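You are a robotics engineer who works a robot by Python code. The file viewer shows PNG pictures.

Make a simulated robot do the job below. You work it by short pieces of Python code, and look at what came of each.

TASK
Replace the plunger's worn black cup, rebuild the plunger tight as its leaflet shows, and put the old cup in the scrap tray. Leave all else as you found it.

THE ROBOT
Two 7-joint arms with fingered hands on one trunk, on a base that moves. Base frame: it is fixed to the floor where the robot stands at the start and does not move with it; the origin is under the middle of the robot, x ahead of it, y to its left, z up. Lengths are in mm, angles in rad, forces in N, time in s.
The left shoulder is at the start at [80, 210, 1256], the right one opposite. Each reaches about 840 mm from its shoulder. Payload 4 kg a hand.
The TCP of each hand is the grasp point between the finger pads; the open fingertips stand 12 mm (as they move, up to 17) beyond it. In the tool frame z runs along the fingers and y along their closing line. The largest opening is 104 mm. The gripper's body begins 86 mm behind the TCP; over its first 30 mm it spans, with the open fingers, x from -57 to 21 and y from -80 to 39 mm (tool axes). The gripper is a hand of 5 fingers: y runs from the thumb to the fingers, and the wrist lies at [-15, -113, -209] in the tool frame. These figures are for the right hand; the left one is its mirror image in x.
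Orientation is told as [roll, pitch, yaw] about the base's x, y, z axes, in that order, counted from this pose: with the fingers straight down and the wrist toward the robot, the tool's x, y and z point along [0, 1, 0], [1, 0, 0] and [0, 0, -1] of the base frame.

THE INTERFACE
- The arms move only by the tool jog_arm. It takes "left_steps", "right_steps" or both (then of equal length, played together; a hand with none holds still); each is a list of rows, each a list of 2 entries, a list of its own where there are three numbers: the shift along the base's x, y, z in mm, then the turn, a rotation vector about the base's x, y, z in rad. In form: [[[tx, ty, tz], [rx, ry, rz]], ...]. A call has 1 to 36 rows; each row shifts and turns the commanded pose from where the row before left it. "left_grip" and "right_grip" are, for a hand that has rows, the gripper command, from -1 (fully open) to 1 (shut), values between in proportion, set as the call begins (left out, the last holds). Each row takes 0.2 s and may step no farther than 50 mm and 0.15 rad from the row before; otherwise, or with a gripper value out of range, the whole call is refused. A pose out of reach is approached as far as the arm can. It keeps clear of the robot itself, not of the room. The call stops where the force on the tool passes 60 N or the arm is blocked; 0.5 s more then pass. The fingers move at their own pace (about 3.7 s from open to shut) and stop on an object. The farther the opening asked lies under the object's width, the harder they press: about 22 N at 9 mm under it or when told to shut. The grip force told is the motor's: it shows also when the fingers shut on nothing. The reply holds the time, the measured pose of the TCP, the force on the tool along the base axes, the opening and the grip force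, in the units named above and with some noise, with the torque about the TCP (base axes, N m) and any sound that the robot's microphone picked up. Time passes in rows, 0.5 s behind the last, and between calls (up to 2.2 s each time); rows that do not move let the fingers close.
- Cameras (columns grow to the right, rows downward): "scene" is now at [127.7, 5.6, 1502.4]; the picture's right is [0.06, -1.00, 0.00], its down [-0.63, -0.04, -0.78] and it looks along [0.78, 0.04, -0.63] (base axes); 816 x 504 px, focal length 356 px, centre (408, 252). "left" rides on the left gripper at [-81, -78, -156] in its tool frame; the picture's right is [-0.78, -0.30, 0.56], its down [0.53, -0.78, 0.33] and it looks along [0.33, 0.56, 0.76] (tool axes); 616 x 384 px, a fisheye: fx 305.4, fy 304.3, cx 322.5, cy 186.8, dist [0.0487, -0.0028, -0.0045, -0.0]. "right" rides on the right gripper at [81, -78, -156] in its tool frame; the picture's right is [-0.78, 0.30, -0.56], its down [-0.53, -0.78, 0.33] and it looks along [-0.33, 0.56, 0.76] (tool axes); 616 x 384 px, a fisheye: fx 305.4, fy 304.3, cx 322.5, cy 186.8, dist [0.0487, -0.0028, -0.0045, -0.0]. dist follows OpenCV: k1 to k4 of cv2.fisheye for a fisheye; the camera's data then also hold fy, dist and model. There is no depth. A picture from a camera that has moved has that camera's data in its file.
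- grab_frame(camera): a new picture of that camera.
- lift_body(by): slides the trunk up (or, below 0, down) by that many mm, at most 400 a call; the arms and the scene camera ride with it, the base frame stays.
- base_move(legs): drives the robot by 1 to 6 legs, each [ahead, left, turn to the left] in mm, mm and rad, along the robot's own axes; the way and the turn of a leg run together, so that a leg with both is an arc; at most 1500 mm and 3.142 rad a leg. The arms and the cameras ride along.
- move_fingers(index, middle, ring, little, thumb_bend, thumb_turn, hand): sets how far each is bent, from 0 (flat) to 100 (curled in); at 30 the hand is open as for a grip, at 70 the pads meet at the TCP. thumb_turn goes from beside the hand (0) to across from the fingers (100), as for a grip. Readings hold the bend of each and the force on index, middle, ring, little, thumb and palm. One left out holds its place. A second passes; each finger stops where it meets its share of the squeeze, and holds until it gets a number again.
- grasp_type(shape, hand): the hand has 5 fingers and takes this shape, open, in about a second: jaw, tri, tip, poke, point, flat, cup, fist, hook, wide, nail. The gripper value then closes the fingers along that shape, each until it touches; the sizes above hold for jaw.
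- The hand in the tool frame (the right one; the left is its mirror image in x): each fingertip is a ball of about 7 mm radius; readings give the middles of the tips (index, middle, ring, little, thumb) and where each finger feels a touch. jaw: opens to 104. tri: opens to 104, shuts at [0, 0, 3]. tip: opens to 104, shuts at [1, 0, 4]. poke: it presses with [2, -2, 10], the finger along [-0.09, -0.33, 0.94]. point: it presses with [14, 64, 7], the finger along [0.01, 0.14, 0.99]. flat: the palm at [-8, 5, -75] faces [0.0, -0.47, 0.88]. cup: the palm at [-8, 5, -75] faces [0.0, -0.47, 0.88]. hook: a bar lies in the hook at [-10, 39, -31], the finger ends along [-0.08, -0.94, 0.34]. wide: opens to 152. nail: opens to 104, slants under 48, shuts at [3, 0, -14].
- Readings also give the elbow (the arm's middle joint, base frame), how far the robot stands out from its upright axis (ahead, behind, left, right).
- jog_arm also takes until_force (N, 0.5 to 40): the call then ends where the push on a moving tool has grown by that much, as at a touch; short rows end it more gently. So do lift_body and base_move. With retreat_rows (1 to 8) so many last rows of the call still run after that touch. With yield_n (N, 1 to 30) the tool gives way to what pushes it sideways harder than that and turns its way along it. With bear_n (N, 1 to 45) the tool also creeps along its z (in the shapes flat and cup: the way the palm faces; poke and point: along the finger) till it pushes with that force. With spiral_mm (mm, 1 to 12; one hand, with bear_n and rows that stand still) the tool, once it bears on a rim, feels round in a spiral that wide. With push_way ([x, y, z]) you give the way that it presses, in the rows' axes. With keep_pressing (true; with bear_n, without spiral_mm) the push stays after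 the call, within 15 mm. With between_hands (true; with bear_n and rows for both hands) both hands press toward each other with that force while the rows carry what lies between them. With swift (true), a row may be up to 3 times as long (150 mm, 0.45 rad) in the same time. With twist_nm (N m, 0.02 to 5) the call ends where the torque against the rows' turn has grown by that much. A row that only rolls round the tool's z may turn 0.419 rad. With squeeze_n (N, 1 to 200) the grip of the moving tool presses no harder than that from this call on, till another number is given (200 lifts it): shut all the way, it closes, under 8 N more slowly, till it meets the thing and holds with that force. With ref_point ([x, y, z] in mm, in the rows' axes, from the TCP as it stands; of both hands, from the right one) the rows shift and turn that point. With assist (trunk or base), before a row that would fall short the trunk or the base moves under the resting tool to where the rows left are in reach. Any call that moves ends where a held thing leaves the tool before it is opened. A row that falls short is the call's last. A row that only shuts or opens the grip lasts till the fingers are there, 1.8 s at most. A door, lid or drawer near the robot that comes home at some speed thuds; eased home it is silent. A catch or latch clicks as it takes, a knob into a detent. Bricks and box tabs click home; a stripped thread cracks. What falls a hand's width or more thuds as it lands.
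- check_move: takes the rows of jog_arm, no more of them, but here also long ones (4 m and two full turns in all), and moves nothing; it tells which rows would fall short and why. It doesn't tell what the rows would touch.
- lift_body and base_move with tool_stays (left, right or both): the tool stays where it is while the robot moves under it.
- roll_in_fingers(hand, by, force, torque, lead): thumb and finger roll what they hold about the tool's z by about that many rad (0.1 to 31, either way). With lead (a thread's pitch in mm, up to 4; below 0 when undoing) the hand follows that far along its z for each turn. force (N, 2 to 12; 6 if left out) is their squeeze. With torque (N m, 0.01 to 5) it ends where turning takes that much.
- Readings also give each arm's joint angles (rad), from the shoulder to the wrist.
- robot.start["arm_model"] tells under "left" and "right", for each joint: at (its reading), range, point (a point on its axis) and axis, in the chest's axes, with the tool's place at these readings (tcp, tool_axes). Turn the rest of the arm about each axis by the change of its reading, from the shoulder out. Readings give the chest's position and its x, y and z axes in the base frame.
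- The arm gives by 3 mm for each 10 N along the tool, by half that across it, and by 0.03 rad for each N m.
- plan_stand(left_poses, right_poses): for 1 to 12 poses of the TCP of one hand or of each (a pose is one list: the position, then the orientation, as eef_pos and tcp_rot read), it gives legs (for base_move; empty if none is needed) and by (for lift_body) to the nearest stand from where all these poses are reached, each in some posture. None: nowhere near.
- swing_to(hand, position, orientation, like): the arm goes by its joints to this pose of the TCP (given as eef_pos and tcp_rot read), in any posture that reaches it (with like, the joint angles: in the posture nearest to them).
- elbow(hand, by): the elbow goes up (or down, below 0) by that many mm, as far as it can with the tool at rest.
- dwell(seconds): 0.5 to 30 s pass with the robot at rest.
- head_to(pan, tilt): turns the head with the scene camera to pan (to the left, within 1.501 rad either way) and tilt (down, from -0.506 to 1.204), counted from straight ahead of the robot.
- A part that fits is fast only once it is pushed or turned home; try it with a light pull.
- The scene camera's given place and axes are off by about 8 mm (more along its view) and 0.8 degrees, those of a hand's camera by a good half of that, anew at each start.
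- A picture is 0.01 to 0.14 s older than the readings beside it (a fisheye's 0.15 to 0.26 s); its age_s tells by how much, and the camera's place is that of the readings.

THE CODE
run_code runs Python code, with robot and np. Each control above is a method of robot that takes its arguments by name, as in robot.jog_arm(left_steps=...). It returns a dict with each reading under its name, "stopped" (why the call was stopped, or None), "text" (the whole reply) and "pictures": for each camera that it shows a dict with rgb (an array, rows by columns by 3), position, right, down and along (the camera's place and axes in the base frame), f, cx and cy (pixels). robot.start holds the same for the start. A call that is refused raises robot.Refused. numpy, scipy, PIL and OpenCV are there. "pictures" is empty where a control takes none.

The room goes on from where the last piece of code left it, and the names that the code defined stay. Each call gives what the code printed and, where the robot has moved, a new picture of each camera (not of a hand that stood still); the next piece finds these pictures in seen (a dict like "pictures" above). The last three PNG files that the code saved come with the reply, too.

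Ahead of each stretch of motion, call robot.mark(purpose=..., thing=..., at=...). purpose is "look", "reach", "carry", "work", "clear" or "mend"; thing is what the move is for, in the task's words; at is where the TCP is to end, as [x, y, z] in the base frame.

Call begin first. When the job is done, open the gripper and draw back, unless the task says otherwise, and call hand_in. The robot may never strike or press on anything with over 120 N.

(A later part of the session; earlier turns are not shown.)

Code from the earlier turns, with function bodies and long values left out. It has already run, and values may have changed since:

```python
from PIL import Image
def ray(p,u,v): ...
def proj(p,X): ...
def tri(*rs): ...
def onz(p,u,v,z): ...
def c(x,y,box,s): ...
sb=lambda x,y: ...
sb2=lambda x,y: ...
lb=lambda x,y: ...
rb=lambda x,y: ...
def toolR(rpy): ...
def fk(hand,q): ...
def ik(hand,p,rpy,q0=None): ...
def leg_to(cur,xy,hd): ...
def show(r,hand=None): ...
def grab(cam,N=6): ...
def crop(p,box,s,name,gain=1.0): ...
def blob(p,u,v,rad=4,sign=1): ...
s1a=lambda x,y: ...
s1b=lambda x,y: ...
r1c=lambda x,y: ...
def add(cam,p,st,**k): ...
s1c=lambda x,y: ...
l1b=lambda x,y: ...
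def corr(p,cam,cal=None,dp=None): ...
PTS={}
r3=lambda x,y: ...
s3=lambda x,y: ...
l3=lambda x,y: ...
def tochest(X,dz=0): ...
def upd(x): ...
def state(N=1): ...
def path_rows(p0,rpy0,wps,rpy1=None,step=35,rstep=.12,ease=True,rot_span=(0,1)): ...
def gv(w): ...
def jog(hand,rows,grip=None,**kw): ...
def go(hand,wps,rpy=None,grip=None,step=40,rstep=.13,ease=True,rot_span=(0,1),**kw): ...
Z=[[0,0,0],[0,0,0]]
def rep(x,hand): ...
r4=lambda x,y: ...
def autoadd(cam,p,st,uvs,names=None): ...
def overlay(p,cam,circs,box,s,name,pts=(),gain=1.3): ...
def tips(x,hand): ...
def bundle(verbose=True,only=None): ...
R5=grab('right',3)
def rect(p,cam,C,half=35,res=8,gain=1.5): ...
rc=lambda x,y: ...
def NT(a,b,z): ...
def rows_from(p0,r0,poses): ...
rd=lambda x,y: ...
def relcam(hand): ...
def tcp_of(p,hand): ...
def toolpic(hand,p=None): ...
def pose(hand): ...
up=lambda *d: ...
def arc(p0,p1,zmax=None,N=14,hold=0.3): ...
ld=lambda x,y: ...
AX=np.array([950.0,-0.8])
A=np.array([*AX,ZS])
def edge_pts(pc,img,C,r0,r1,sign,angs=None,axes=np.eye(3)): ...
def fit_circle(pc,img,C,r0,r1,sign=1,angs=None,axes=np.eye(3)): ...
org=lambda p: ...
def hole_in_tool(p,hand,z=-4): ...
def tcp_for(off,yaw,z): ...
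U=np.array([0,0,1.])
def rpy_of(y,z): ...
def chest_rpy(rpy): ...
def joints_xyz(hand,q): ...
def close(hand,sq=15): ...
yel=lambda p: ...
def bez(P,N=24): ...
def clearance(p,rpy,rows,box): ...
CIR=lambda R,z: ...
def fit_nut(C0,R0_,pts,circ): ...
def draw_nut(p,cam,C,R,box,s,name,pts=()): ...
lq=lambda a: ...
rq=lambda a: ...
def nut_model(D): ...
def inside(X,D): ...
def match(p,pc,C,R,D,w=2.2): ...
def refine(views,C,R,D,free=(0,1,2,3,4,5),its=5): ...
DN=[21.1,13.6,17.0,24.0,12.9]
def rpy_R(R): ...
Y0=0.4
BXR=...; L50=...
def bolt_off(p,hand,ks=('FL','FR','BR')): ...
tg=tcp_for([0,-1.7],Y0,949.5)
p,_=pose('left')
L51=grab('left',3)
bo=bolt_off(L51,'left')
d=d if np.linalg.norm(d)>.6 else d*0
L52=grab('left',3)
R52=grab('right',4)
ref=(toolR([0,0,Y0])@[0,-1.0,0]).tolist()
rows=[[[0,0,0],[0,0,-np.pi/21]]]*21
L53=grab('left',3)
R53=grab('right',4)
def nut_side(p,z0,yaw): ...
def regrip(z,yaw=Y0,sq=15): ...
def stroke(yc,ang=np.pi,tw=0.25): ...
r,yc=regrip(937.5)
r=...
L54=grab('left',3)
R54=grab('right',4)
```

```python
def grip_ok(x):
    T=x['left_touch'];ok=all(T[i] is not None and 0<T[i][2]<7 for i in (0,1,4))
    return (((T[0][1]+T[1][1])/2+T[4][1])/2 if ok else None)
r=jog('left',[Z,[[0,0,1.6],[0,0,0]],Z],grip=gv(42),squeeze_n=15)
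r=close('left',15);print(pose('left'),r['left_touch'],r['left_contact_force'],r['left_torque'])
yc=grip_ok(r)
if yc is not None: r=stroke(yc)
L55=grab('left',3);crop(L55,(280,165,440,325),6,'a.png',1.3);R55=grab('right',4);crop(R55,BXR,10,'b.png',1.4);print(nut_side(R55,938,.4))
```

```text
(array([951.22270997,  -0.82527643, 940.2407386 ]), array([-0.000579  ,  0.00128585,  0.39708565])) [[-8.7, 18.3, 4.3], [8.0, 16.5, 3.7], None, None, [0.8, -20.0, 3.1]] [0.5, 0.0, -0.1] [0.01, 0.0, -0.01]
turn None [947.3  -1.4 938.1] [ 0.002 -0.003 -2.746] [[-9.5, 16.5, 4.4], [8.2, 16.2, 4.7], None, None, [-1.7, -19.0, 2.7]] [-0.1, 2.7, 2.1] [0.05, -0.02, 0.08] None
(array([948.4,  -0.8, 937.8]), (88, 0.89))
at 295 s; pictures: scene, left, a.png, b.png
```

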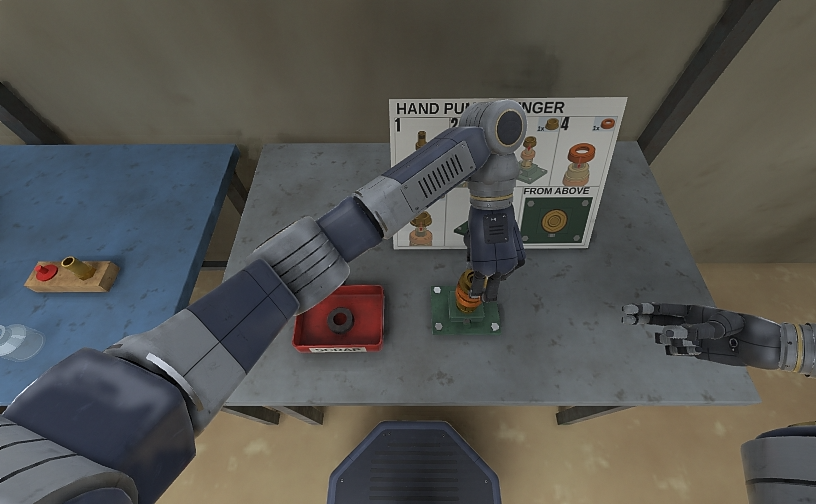

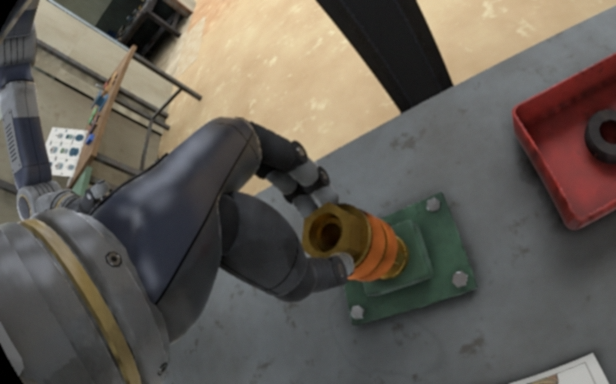

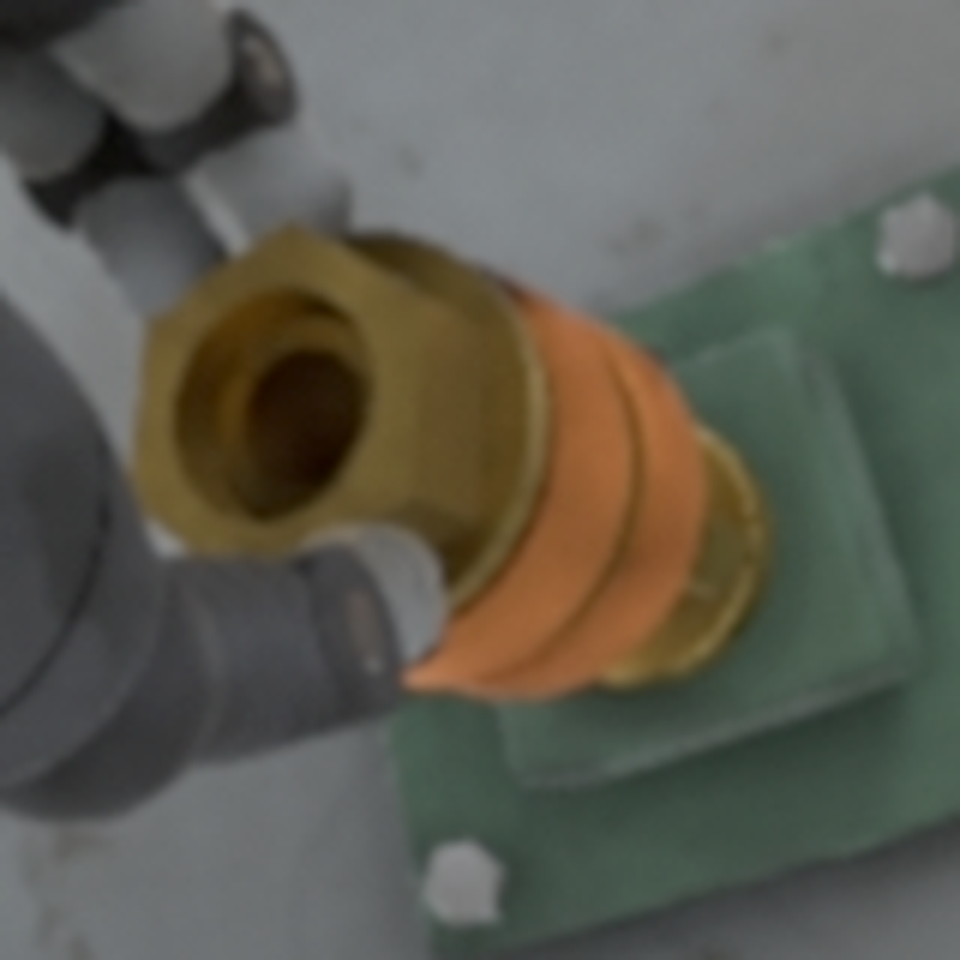

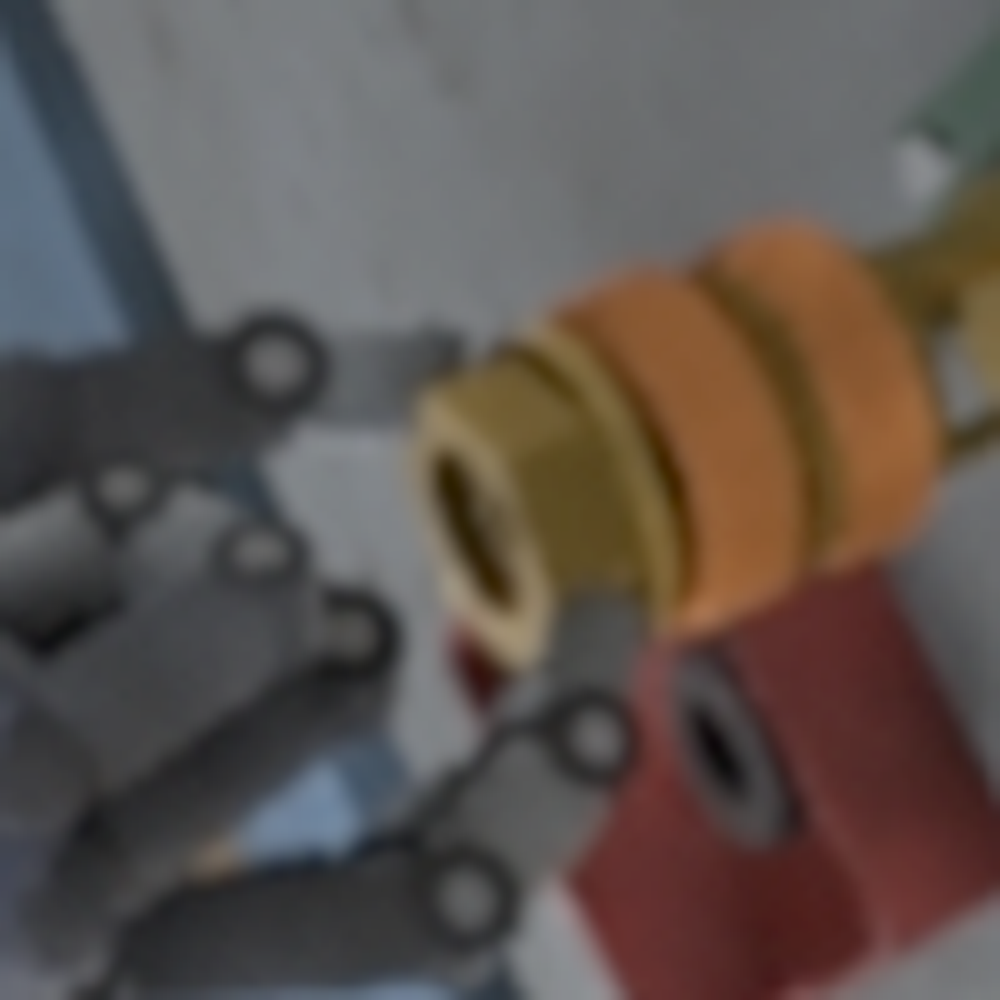

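```python
def nut_h(p):
    u,v=blob(p,*NH[0],9,-1);NH[0]=(u,v);pc=corr(p,'right');o,d=ray(pc,u,v)
    return tri((o,d),(A,U))[0][2]
NH=[c(465,533,BXR[:2],10)]
print([nut_h(p) for p in (R52,R53,R54,R55)])
def regrip(z,yaw=Y0,sq=15):
    x=jog('left',[Z],grip=gv(56),squeeze_n=sq)
    p,e=pose('left');dy=(yaw-e[2])%(2*np.pi)-.12;N=int(np.ceil(dy/.3));u=np.linspace(0,1,N+1);w=np.diff(u-.3*np.sin(2*np.pi*u)/(2*np.pi))
    tg=tcp_for([0,-1.3],yaw,z)+[0.4,0.2,0]
    x=jog('left',[[[0,0,0],[0,0,float(dy*k)]] for k in w]+[[(tg-p+[-.7,0,1.5]).tolist(),[0,0,.12]]])
    if x['stopped']: print(x['text']);return x,None
    p,e=pose('left');d=tg-p
    x=jog('left',[[(d*.7).tolist(),[0,0,0]],Z] if np.abs(d).max()>1.0 else [Z],grip=1,squeeze_n=sq)
    if x['left_finger_force']<.8*min(sq,21): x=close('left',sq)
    p2,e=pose('left');print('back',p.round(1),'grip',p2.round(1),x['left_touch'],x['left_contact_force'],x['left_torque'])
    return x,grip_ok(x)
zg=938.8
for k in range(5):
    r,yc=regrip(zg)
    if r['stopped']: break
    r=stroke(-1.5 if yc is None else yc)
    Rk=grab('right',3);hk=nut_h(Rk);print('nut top',hk);zg-=1.0
    if r['stopped']: break
L56=grab('left',3);crop(L56,(280,165,440,325),6,'a.png',1.3);crop(Rk,BXR,10,'b.png',1.4)
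```

```text
[np.float64(940.3), np.float64(939.4), np.float64(939.2), np.float64(935.8)]
back [952.6  -3.4 939.3] grip [951.9   1.9 937.6] [[-9.0, 16.3, 4.0], [8.7, 17.4, 3.4], None, None, [-0.2, -18.9, 3.2]] [0.2, 1.1, 0.1] [0.01, 0.01, -0.02]
turn None [948.8  -1.5 937.2] [ 0.004 -0.007 -2.74 ] [[-8.5, 17.0, 3.3], [7.9, 16.2, 3.7], None, None, [-0.8, -18.9, 3.5]] [0.9, -1.5, 2.6] [0.0, 0.0, 0.05] None
nut top 937.7
back [950.9   3.8 937.6] grip [951.9  -0.2 936.9] [[-9.2, 16.7, 3.8], [9.3, 16.9, 3.9], None, None, [-0.5, -19.4, 2.8]] [0.7, 0.1, 0.3] [0.03, -0.02, 0.02]
turn None [947.7  -1.  936.3] [-0.005 -0.006 -2.74 ] [[-9.2, 16.9, 3.9], [9.2, 16.1, 3.3], None, None, [-1.6, -19.0, 3.0]] [0.1, 2.6, 1.7] [0.04, -0.04, 0.08] None
nut top 932.9
back [951.1  -1.5 938. ] grip [951.5   0.5 937.9] [[-8.9, 18.0, 3.9], [8.7, 16.8, 4.0], None, None, [0.6, -19.0, 2.9]] [2.4, 0.2, 0.6] [-0.03, -0.02, 0.01]
turn None [949.   -1.1 936.8] [-0.004 -0.007 -2.744] [[-8.6, 16.8, 3.6], [8.7, 15.8, 3.7], None, None, [-0.7, -19.8, 3.2]] [0.1, 0.7, 2.3] [0.0, -0.04, 0.02] None
nut top 930.9
back [951.9  -1.4 936.2] grip [952.5   0.2 936.1] [[-8.6, 17.7, 4.1], [8.0, 17.9, 4.2], None, None, [0.4, -18.7, 3.1]] [2.0, 0.2, 0.3] [0.0, -0.05, 0.03]
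turn None [947.7  -0.1 933.6] [-0.004 -0.003 -2.744] [[-8.9, 17.4, 4.3], [8.8, 15.8, 2.8], None, None, [0.2, -20.3, 2.7]] [0.5, -2.3, 4.7] [-0.01, -0.01, 0.03] None
nut top 927.7
back [952.6   1.4 936.4] grip [952.9  -0.5 935.1] [[-7.6, 18.4, 2.9], [7.4, 17.0, 4.0], None, None, [0.6, -18.8, 2.6]] [0.2, 1.8, -0.7] [-0.02, -0.02, 0.0]
turn None [947.3   0.2 933.5] [-0.001 -0.007 -2.738] [[-9.1, 16.4, 3.1], [8.0, 15.9, 4.7], None, None, [0.0, -18.8, 2.3]] [-4.8, 5.9, 1.8] [0.04, 0.02, 0.06] None
nut top 920.1
at 352 s; pictures: scene, left, a.png, b.png
```

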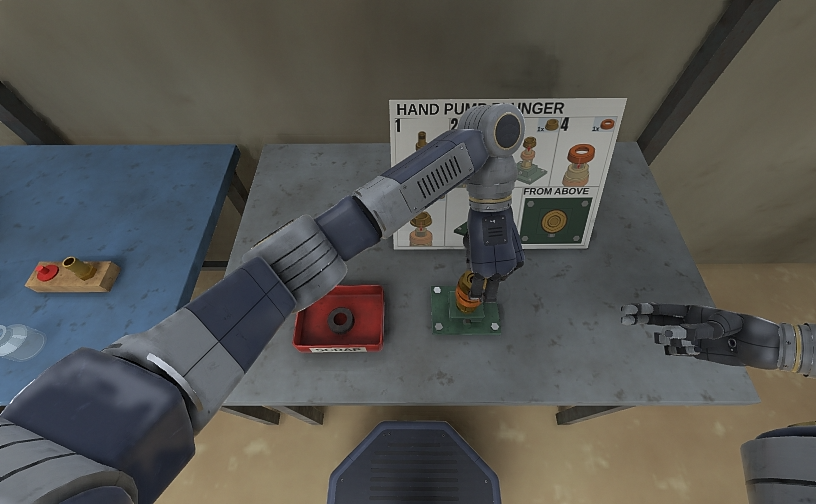

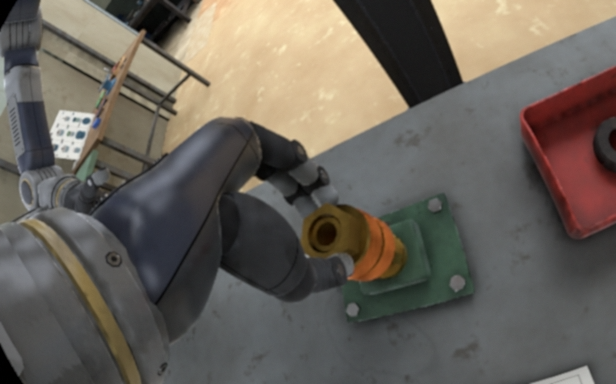

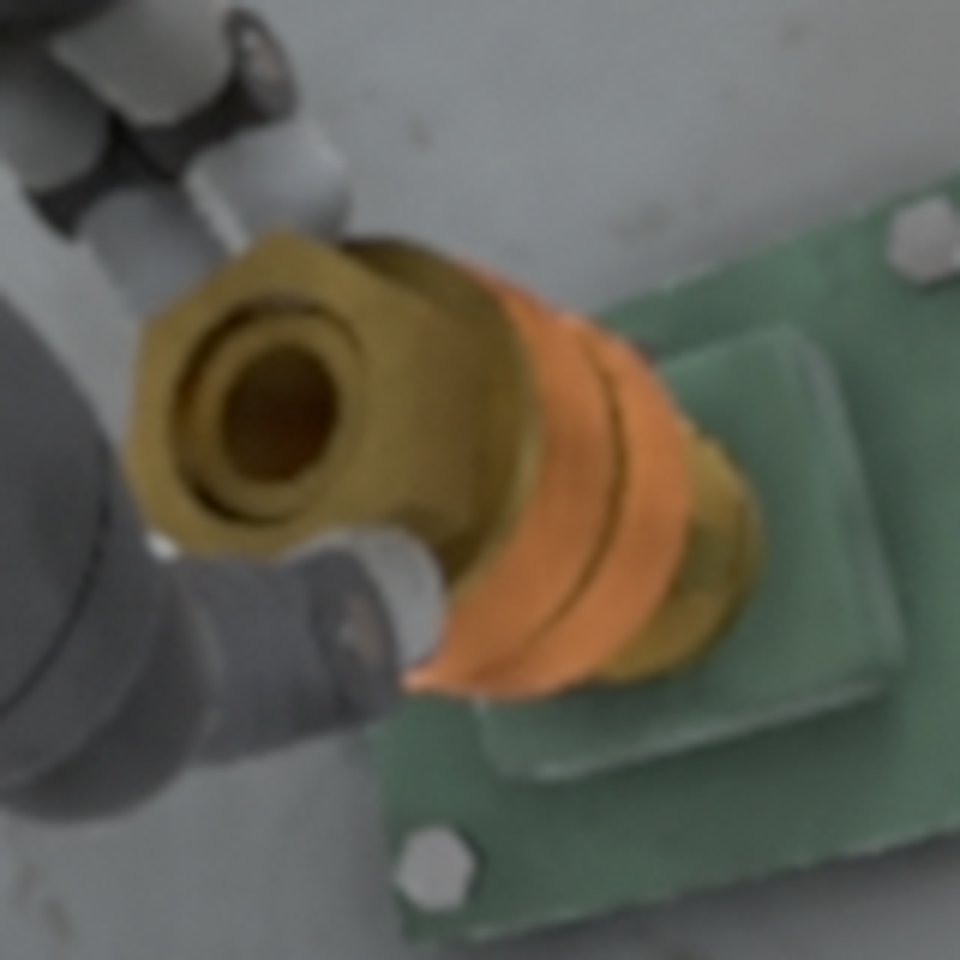

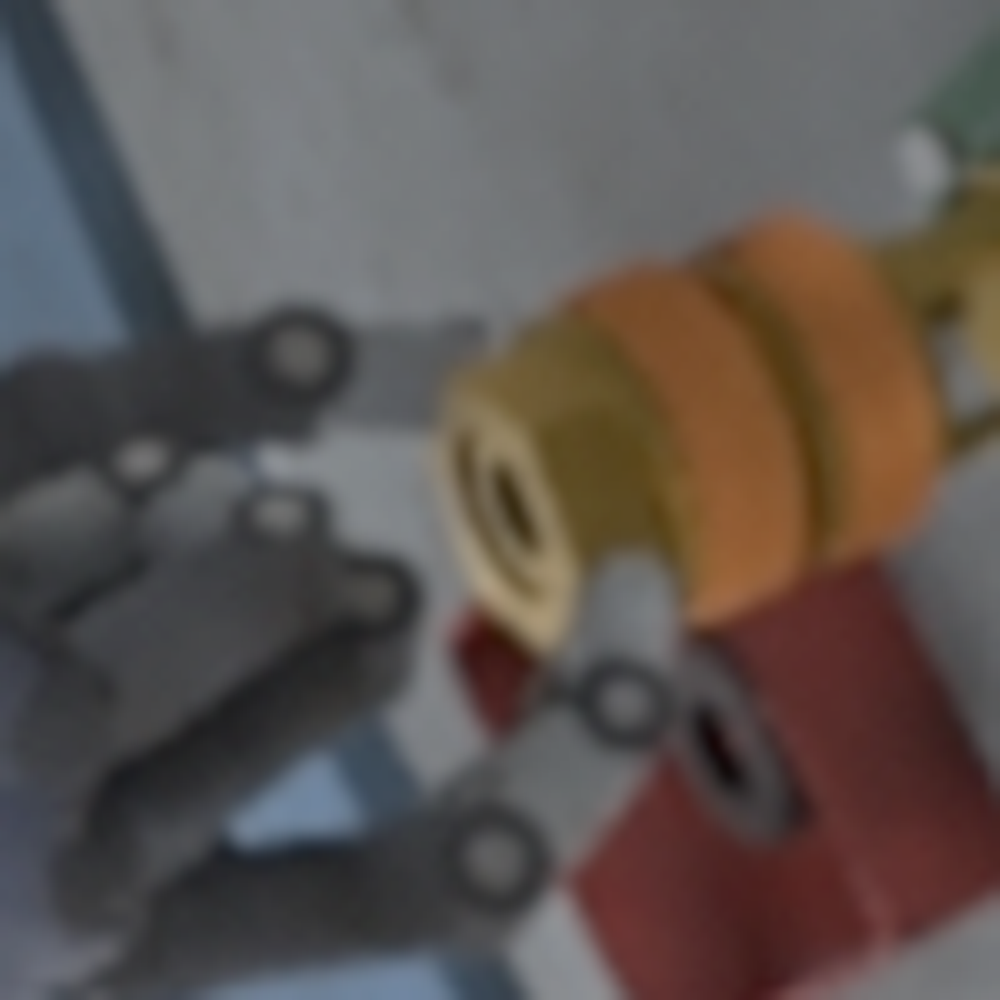

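```python
r,yc=regrip(933.9,sq=200)
if not r['stopped']: r=stroke(-1.3 if yc is None else yc,tw=0.3)
rep(r,'left')
L57=grab('left',3);crop(L57,(280,165,440,325),6,'a.png',1.3);R57=grab('right',4);crop(R57,BXR,10,'b.png',1.4)
```

```text
back [954.6  -3.  934.1] grip [952.1  -0.1 933.3] [[-8.2, 17.3, 4.6], [9.0, 16.0, 2.7], None, None, [0.0, -19.3, 2.8]] [0.8, -0.3, 0.4] [-0.01, -0.01, 0.01]
turn None [949.2  -1.8 931.8] [-0.004 -0.004 -2.742] [[-8.7, 16.7, 4.0], [10.0, 16.2, 3.5], None, None, [-1.0, -20.5, 3.2]] [-0.8, 1.0, 2.2] [0.04, -0.01, 0.08] None
time_s: 363.6
left_eef_pos: [947.9, -1.2, 933.0]
left_tcp_rot: [-0.004, -0.006, -2.743]
left_contact_force: [-0.8, 1.0, 2.2]
left_torque: [0.04, -0.01, 0.08]
left_grip_width: 27.9
left_finger_force: 21.9
left_bend: [59.0, 60.0, 100.0, 100.0, 57.0, 100.0]
left_finger forces: [11.8, 10.5, 0.0, 0.0, 21.2, 0.0]
left_fingertips: [[-9.1, 21.3, 3.7], [7.9, 19.7, 3.6], [25.0, -4.3, -64.8], [36.5, -5.9, -69.9], [-1.3, -24.0, 2.5]]
left_touch: [[-8.7, 16.7, 4.0], [10.0, 16.2, 3.5], -, -, [-1.0, -20.5, 3.2]]
left_joint angles: [-0.321, 1.051, -0.829, 0.829, 1.293, -1.974, -1.963]
left joints allow a turn about the tool's z of: [1.222, -3.491]
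chest position: [553.1, -11.2, 1258.4]
at 364 s; pictures: scene, a.png, b.png
```

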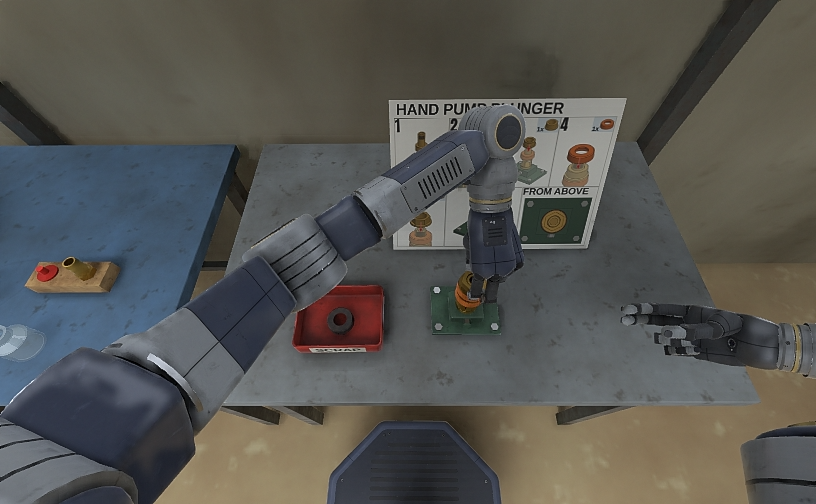

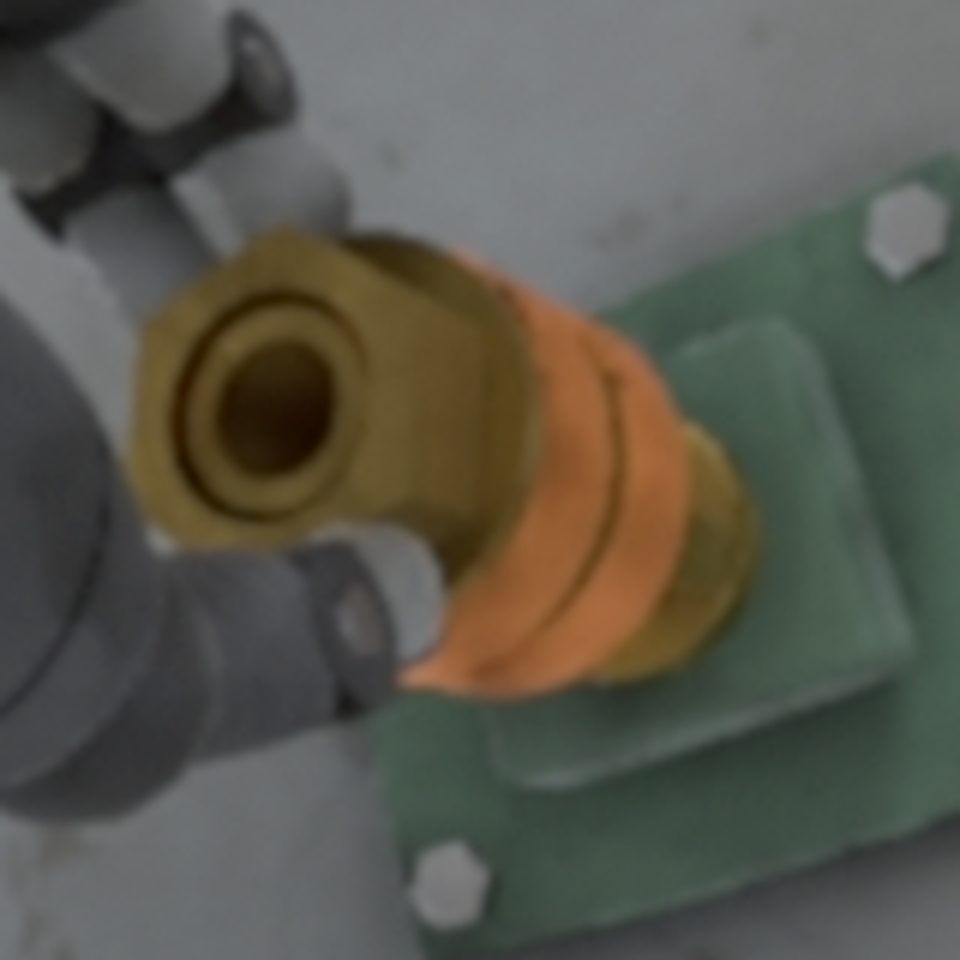

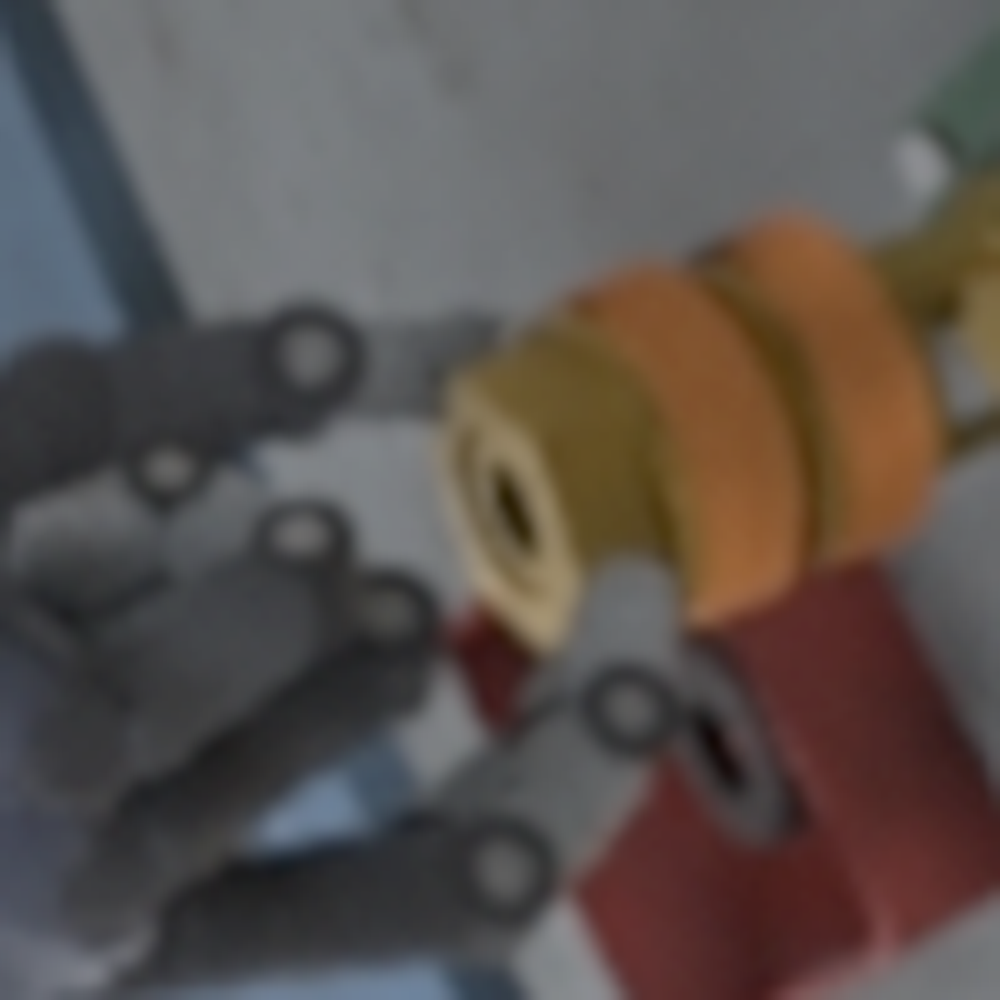

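```python
r,yc=regrip(932.8,sq=200)
if not r['stopped']:
    p,e=pose('left')
    r=jog('left',[[[0,0,0],[0,0,-0.085]]]*36,ref_point=(toolR(e)@[0,-1.3 if yc is None else yc,0]).tolist(),bear_n=3,twist_nm=0.3)
rep(r,'left')
L58=grab('left',3);crop(L58,(280,165,440,325),6,'a.png',1.3);R58=grab('right',4);crop(R58,BXR,10,'b.png',1.4)
Image.fromarray(np.hstack([rect(R5,'right',[*AX,933]),rect(L58,'left',[*AX,933])])).save('c.png')
```

```text
back [952.   -0.9 936.2] grip [952.8  -0.2 930.8] [[-8.0, 17.8, 3.6], [8.7, 16.3, 3.9], None, None, [0.8, -18.0, 2.7]] [0.7, -0.3, 1.2] [0.02, -0.01, 0.01]
time_s: 374.1
left_eef_pos: [948.4, -1.6, 931.7]
left_tcp_rot: [0.0, -0.001, -0.601]
left_contact_force: [-3.0, -1.1, 2.2]
left_torque: [0.0, -0.06, 0.34]
left_grip_width: 26.8
left_finger_force: 22.4
left_bend: [60.0, 60.0, 100.0, 100.0, 58.0, 100.0]
left_finger forces: [9.1, 13.2, 0.1, 0.0, 23.5, 0.0]
left_fingertips: [[-9.0, 19.3, 3.6], [10.1, 21.4, 4.0], [25.0, -3.9, -65.8], [37.0, -6.0, -70.4], [-2.1, -22.8, 2.9]]
left_touch: [[-6.2, 17.1, 4.7], [8.9, 17.0, 3.9], -, -, [-0.8, -17.7, 2.9]]
left_joint angles: [-0.115, 0.408, -0.738, 1.794, 0.257, -1.436, 0.082]
left joints allow a turn about the tool's z of: [3.316, -1.396]
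chest position: [551.8, -12.1, 1259.8]
stopped in row 13 (left hand): the torque grew by the amount asked; the commanded pose is now the measured one
at 374 s; pictures: scene, left, a.png, b.png, c.png
```

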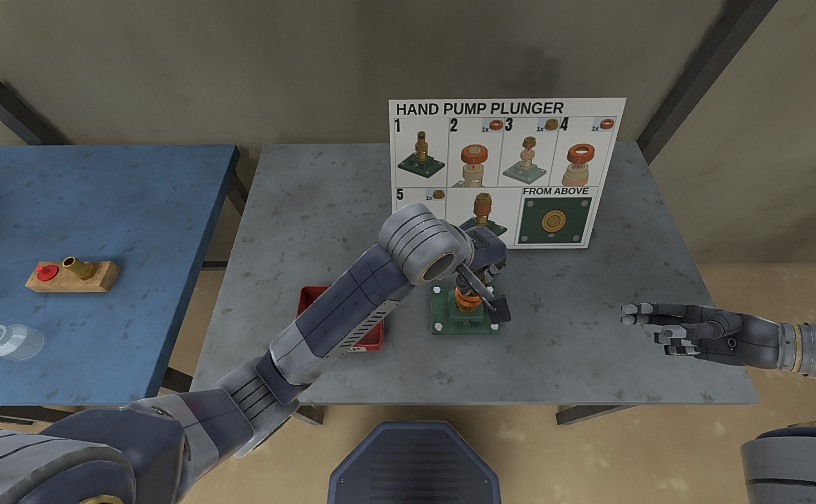

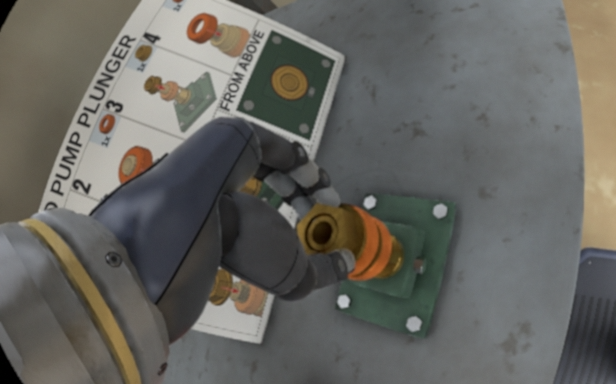

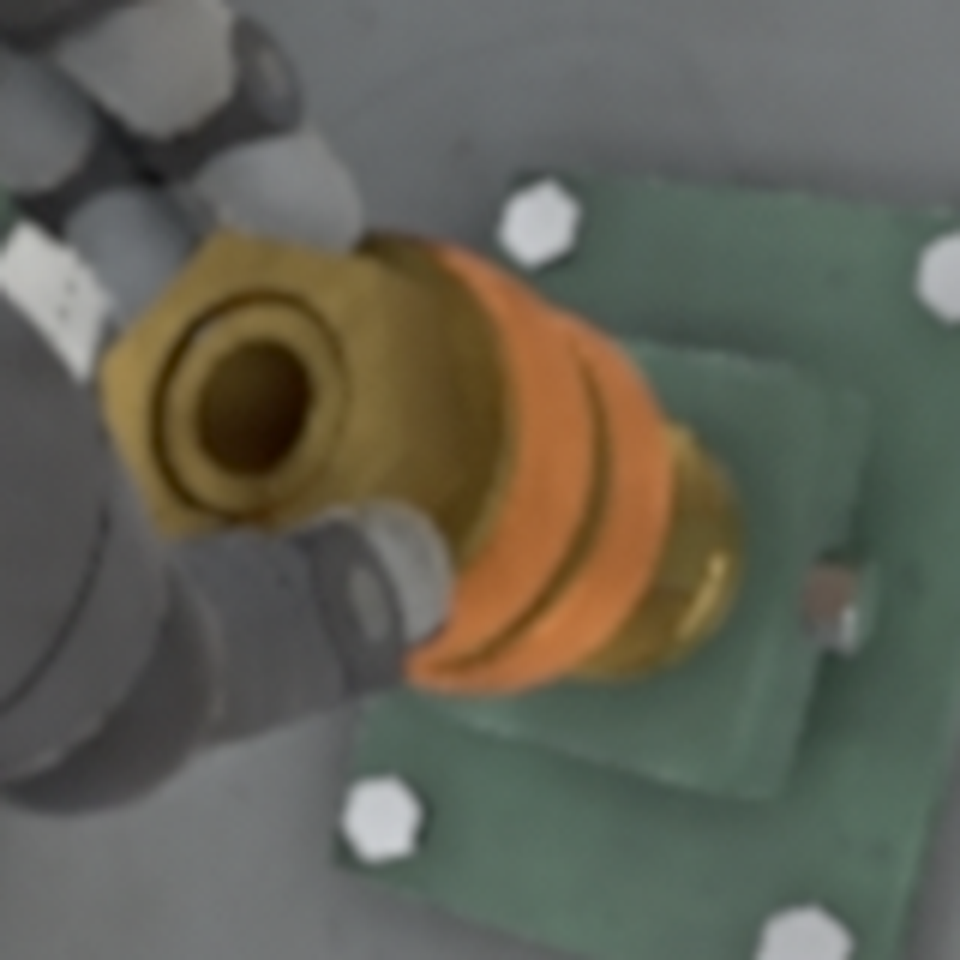

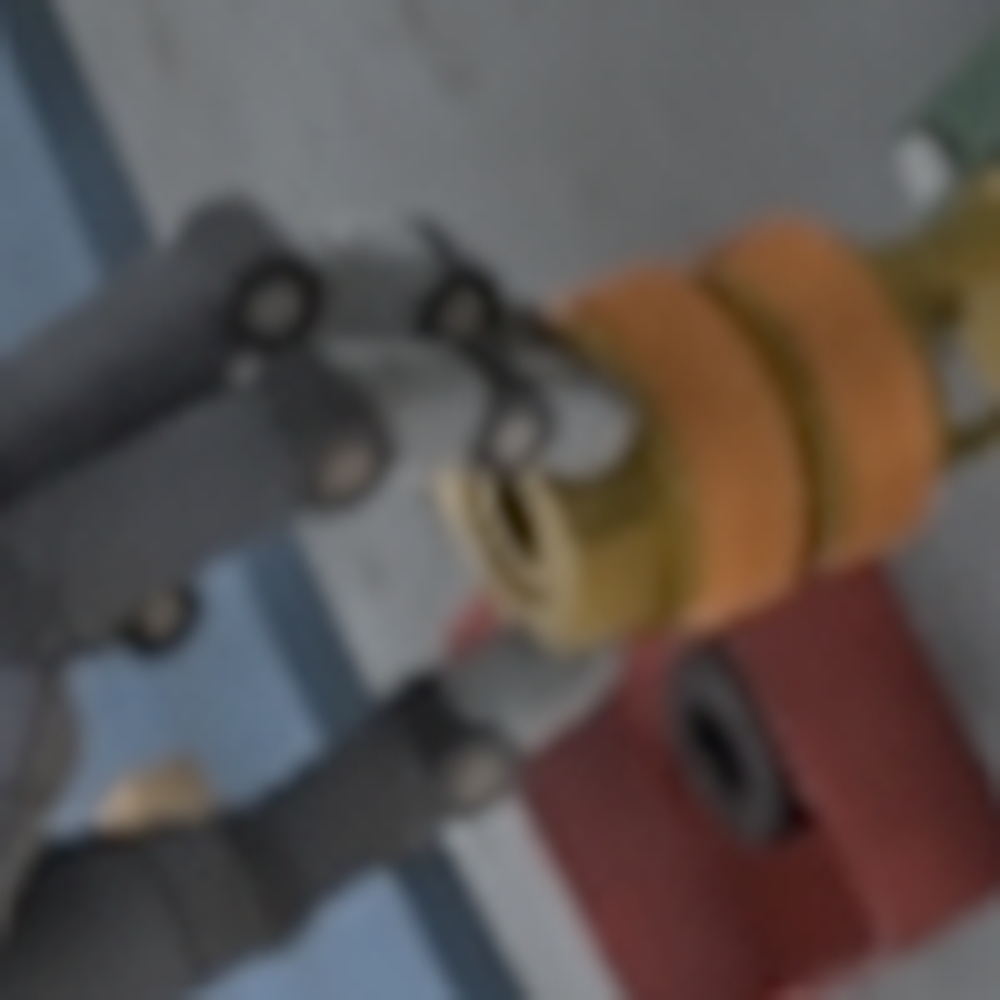

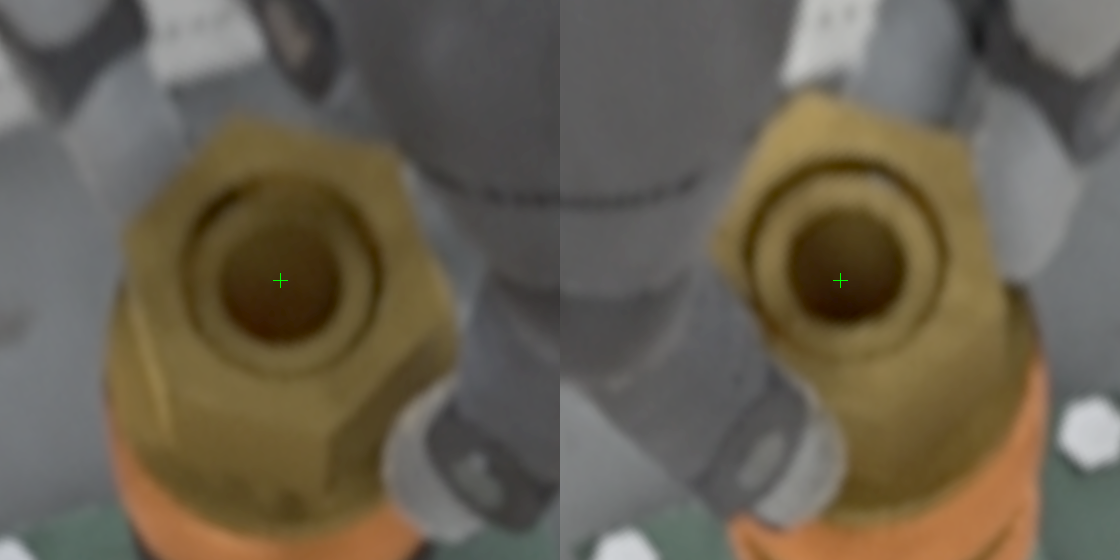

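```python
def nut_yaw(p,hand,y0):
    pc=corr(p,hand);C0=onz(pc,*blob(p,*proj(pc,A)[0],16,-1),932.3)+[0,0,.9]
    C,R,_,e=refine([(p,pc)],C0,toolR([0,0,y0]),DN,free=(0,1,5),its=6);return C.round(1),round(float(rpy_R(R)[2]),3),e
print(nut_yaw(R5,'right',-0.255),nut_yaw(L58,'left',-0.32))
r=jog('left',[[[0,0,0],[0,0,-0.04]]]*5,twist_nm=0.2);rep(r,'left')
L59=grab('left',3);print(nut_yaw(L59,'left',-0.34))
Image.fromarray(np.hstack([rect(L58,'left',[*AX,933]),rect(L59,'left',[*AX,933])])).save('c.png')
```

```text
(array([950.3,  -1. , 933.2]), -0.222, (115, 0.21)) (array([952.4,  -1.4, 933.2]), -0.283, (78, 0.24))
time_s: 375.7
left_eef_pos: [947.9, -2.8, 932.8]
left_tcp_rot: [0.0, -0.004, -0.797]
left_contact_force: [-5.5, -0.3, 1.8]
left_torque: [-0.02, -0.06, 0.48]
left_grip_width: 26.9
left_finger_force: 22.3
left_bend: [61.0, 60.0, 100.0, 100.0, 57.0, 100.0]
left_finger forces: [7.7, 14.4, 0.1, 0.0, 25.2, 0.0]
left_fingertips: [[-8.1, 18.1, 4.3], [8.5, 19.7, 4.8], [25.0, -3.9, -65.8], [37.0, -6.0, -70.4], [-2.1, -22.8, 2.9]]
left_touch: [[-6.5, 15.1, 4.2], [7.9, 16.6, 3.9], -, -, [0.0, -19.7, 2.9]]
left_joint angles: [-0.073, 0.438, -0.731, 1.759, 0.422, -1.429, -0.134]
left joints allow a turn about the tool's z of: [3.142, -1.571]
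chest position: [551.3, -12.0, 1259.8]

(array([953.2,  -1.5, 933.2]), -0.453, (85, 0.29))
at 376 s; pictures: scene, left, c.png
```

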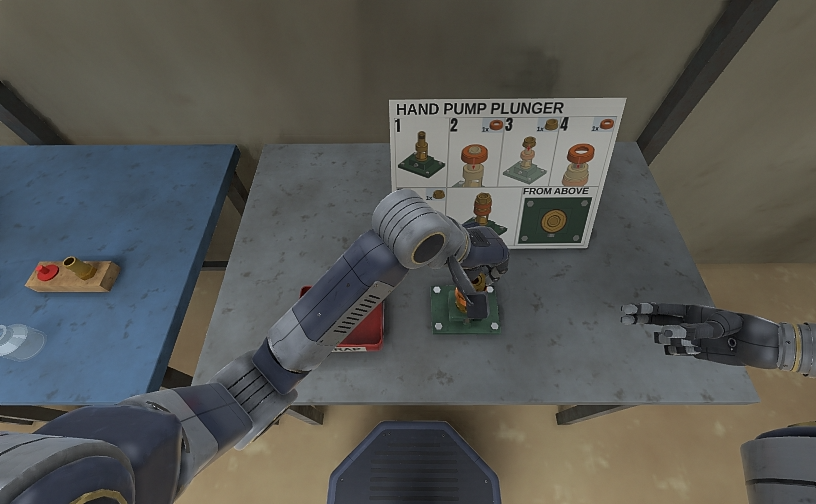

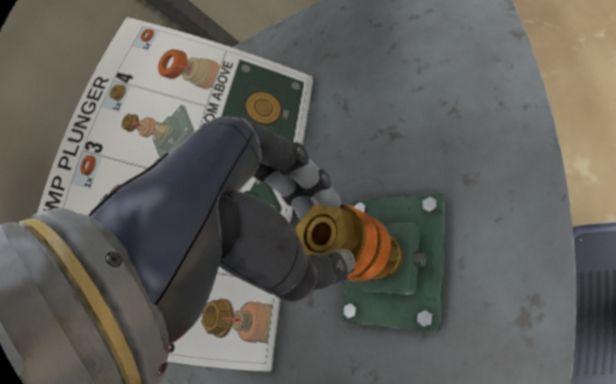

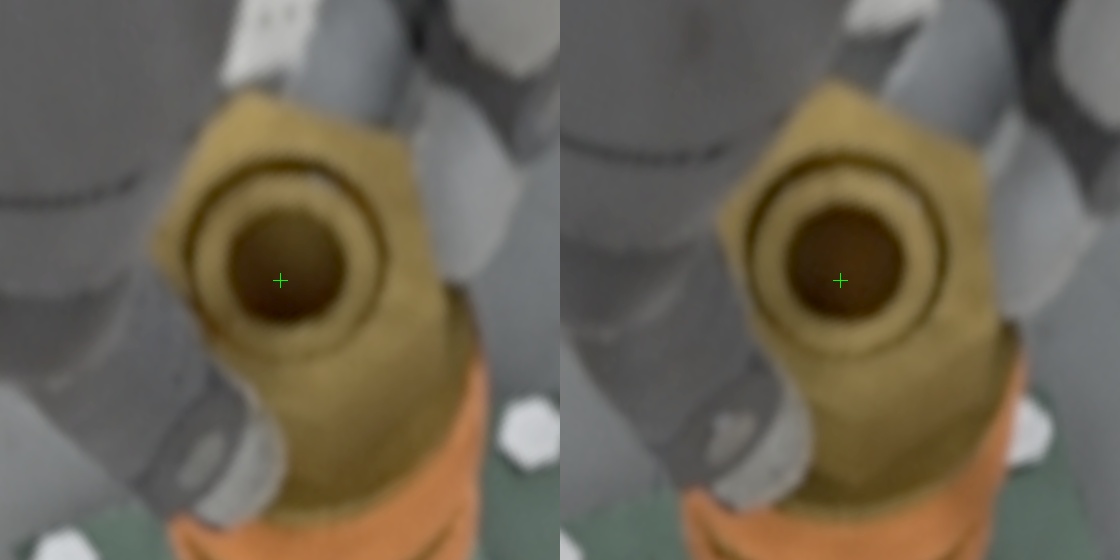

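```python
r=jog('left',[[[-0.12,0,0],[0,0,-0.04]]]*8,twist_nm=0.22);rep(r,'left')
L60=grab('left',3);print(nut_yaw(L60,'left',-0.55),nut_yaw(L60,'left',-0.7))
Image.fromarray(np.hstack([rect(L59,'left',[*AX,933]),rect(L60,'left',[*AX,933])])).save('c.png')
```

```text
time_s: 378.4
left_eef_pos: [948.2, -1.2, 932.3]
left_tcp_rot: [-0.005, -0.004, -1.107]
left_contact_force: [-5.4, -0.6, 1.3]
left_torque: [0.03, -0.06, 0.66]
left_grip_width: 27.9
left_finger_force: 22.1
left_bend: [62.0, 60.0, 100.0, 100.0, 57.0, 99.0]
left_finger forces: [6.7, 19.3, 0.0, 0.0, 28.2, 0.0]
left_fingertips: [[-10.2, 17.9, 2.6], [10.5, 21.1, 4.1], [25.0, -3.9, -65.8], [37.0, -6.0, -70.4], [-5.1, -22.3, 1.9]]
left_touch: [[-7.4, 14.0, 2.4], [8.4, 17.0, 5.2], -, -, [-3.2, -18.5, 2.2]]
left_joint angles: [-0.031, 0.511, -0.721, 1.665, 0.681, -1.461, -0.464]
left joints allow a turn about the tool's z of: [2.793, -1.92]
chest position: [551.7, -11.8, 1259.8]

(array([952.3,  -2.1, 933.2]), -0.59, (78, 0.34)) (array([952.3,  -2.2, 933.2]), -0.593, (78, 0.36))
at 378 s; pictures: scene, left, c.png
```

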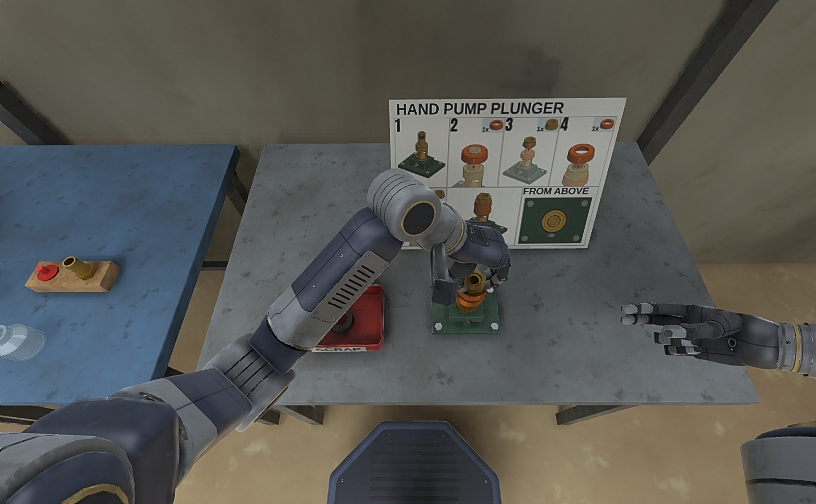

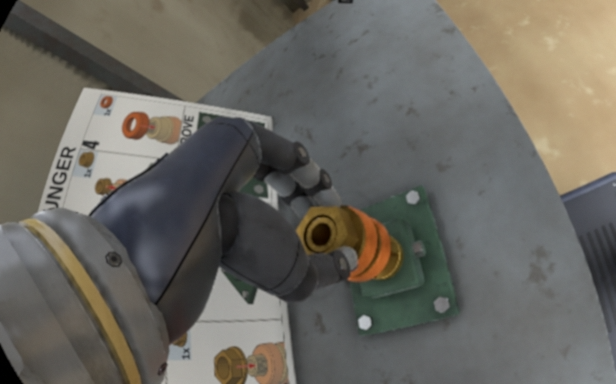

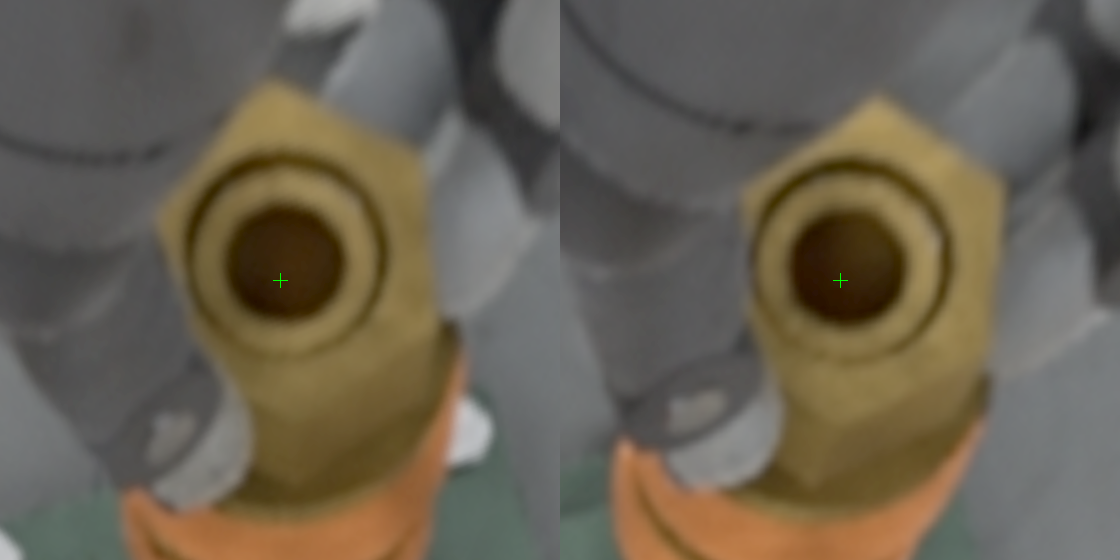

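```python
LE=NT(870,70,1030)
robot.mark(purpose='clear',thing="plunger",at=LE.round().tolist())
r=jog('left',[Z],grip=gv(72),squeeze_n=200);print(r['left_finger forces'],r.get('heard'))
L61=grab('left',3)
Image.fromarray(np.hstack([rect(L60,'left',[*AX,933]),rect(L61,'left',[*AX,933])])).save('a.png')
p0,r0=pose('left')
rows=up(12,22,22)+path_rows(p0+[0,0,56],r0,arc(p0+[0,0,56],LE,1035),[0,0,-0.5],45)+[Z]
ck=robot.check_move(left_steps=rows)['text'];print(ck[:40])
if ck.startswith('every row'):
    r=jog('left',rows,grip=-1);show(r);print(r.get('heard'))
    S62=grab('scene');R62=grab('right');crop(S62,(280,150,530,365),5,'b.png',1.2)
    im=Image.fromarray((255*(R62['rgb']/255.)**(1/1.4)).astype(np.uint8)).crop((185,120,325,260)).resize((980,980),Image.LANCZOS).rotate(-112,Image.BICUBIC);im.save('c.png')
```

```text
[0.0, 0.0, 0.0, 0.0, 0.1, 0.1] None
every row is in reach
left fingertips at
{'stopped': None, 'time_s': 384.1, 'left_eef_pos': [822.1, 302.6, 1030.2], 'left_tcp_rot': [-0.003, -0.003, -0.543], 'left_contact_force': [0.2, 0.9, -0.5], 'left_torque': [-0.02, 0.01, -0.01], 'left_grip_width': 103.8, 'left_finger_force': 0.1, 'left_finger forces': [0.0, 0.0, 0.0, 0.1, 0.0, 0.1], 'right_eef_pos': [928.2, -247.3, 976.7], 'right_tcp_rot': [1.566, 0.957, 0.266], 'right_contact_force': [-0.3, -0.4, 0.0], 'right_torque': [0.02, -0.02, -0.01], 'right_grip_width': 73.2, 'right_finger_force': 0.0, 'right_finger forces': [0.0, 0.1, 0.0, 0.0, 0.1, 0.1]}
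None
at 384 s; pictures: scene, left, a.png, b.png, c.png
```

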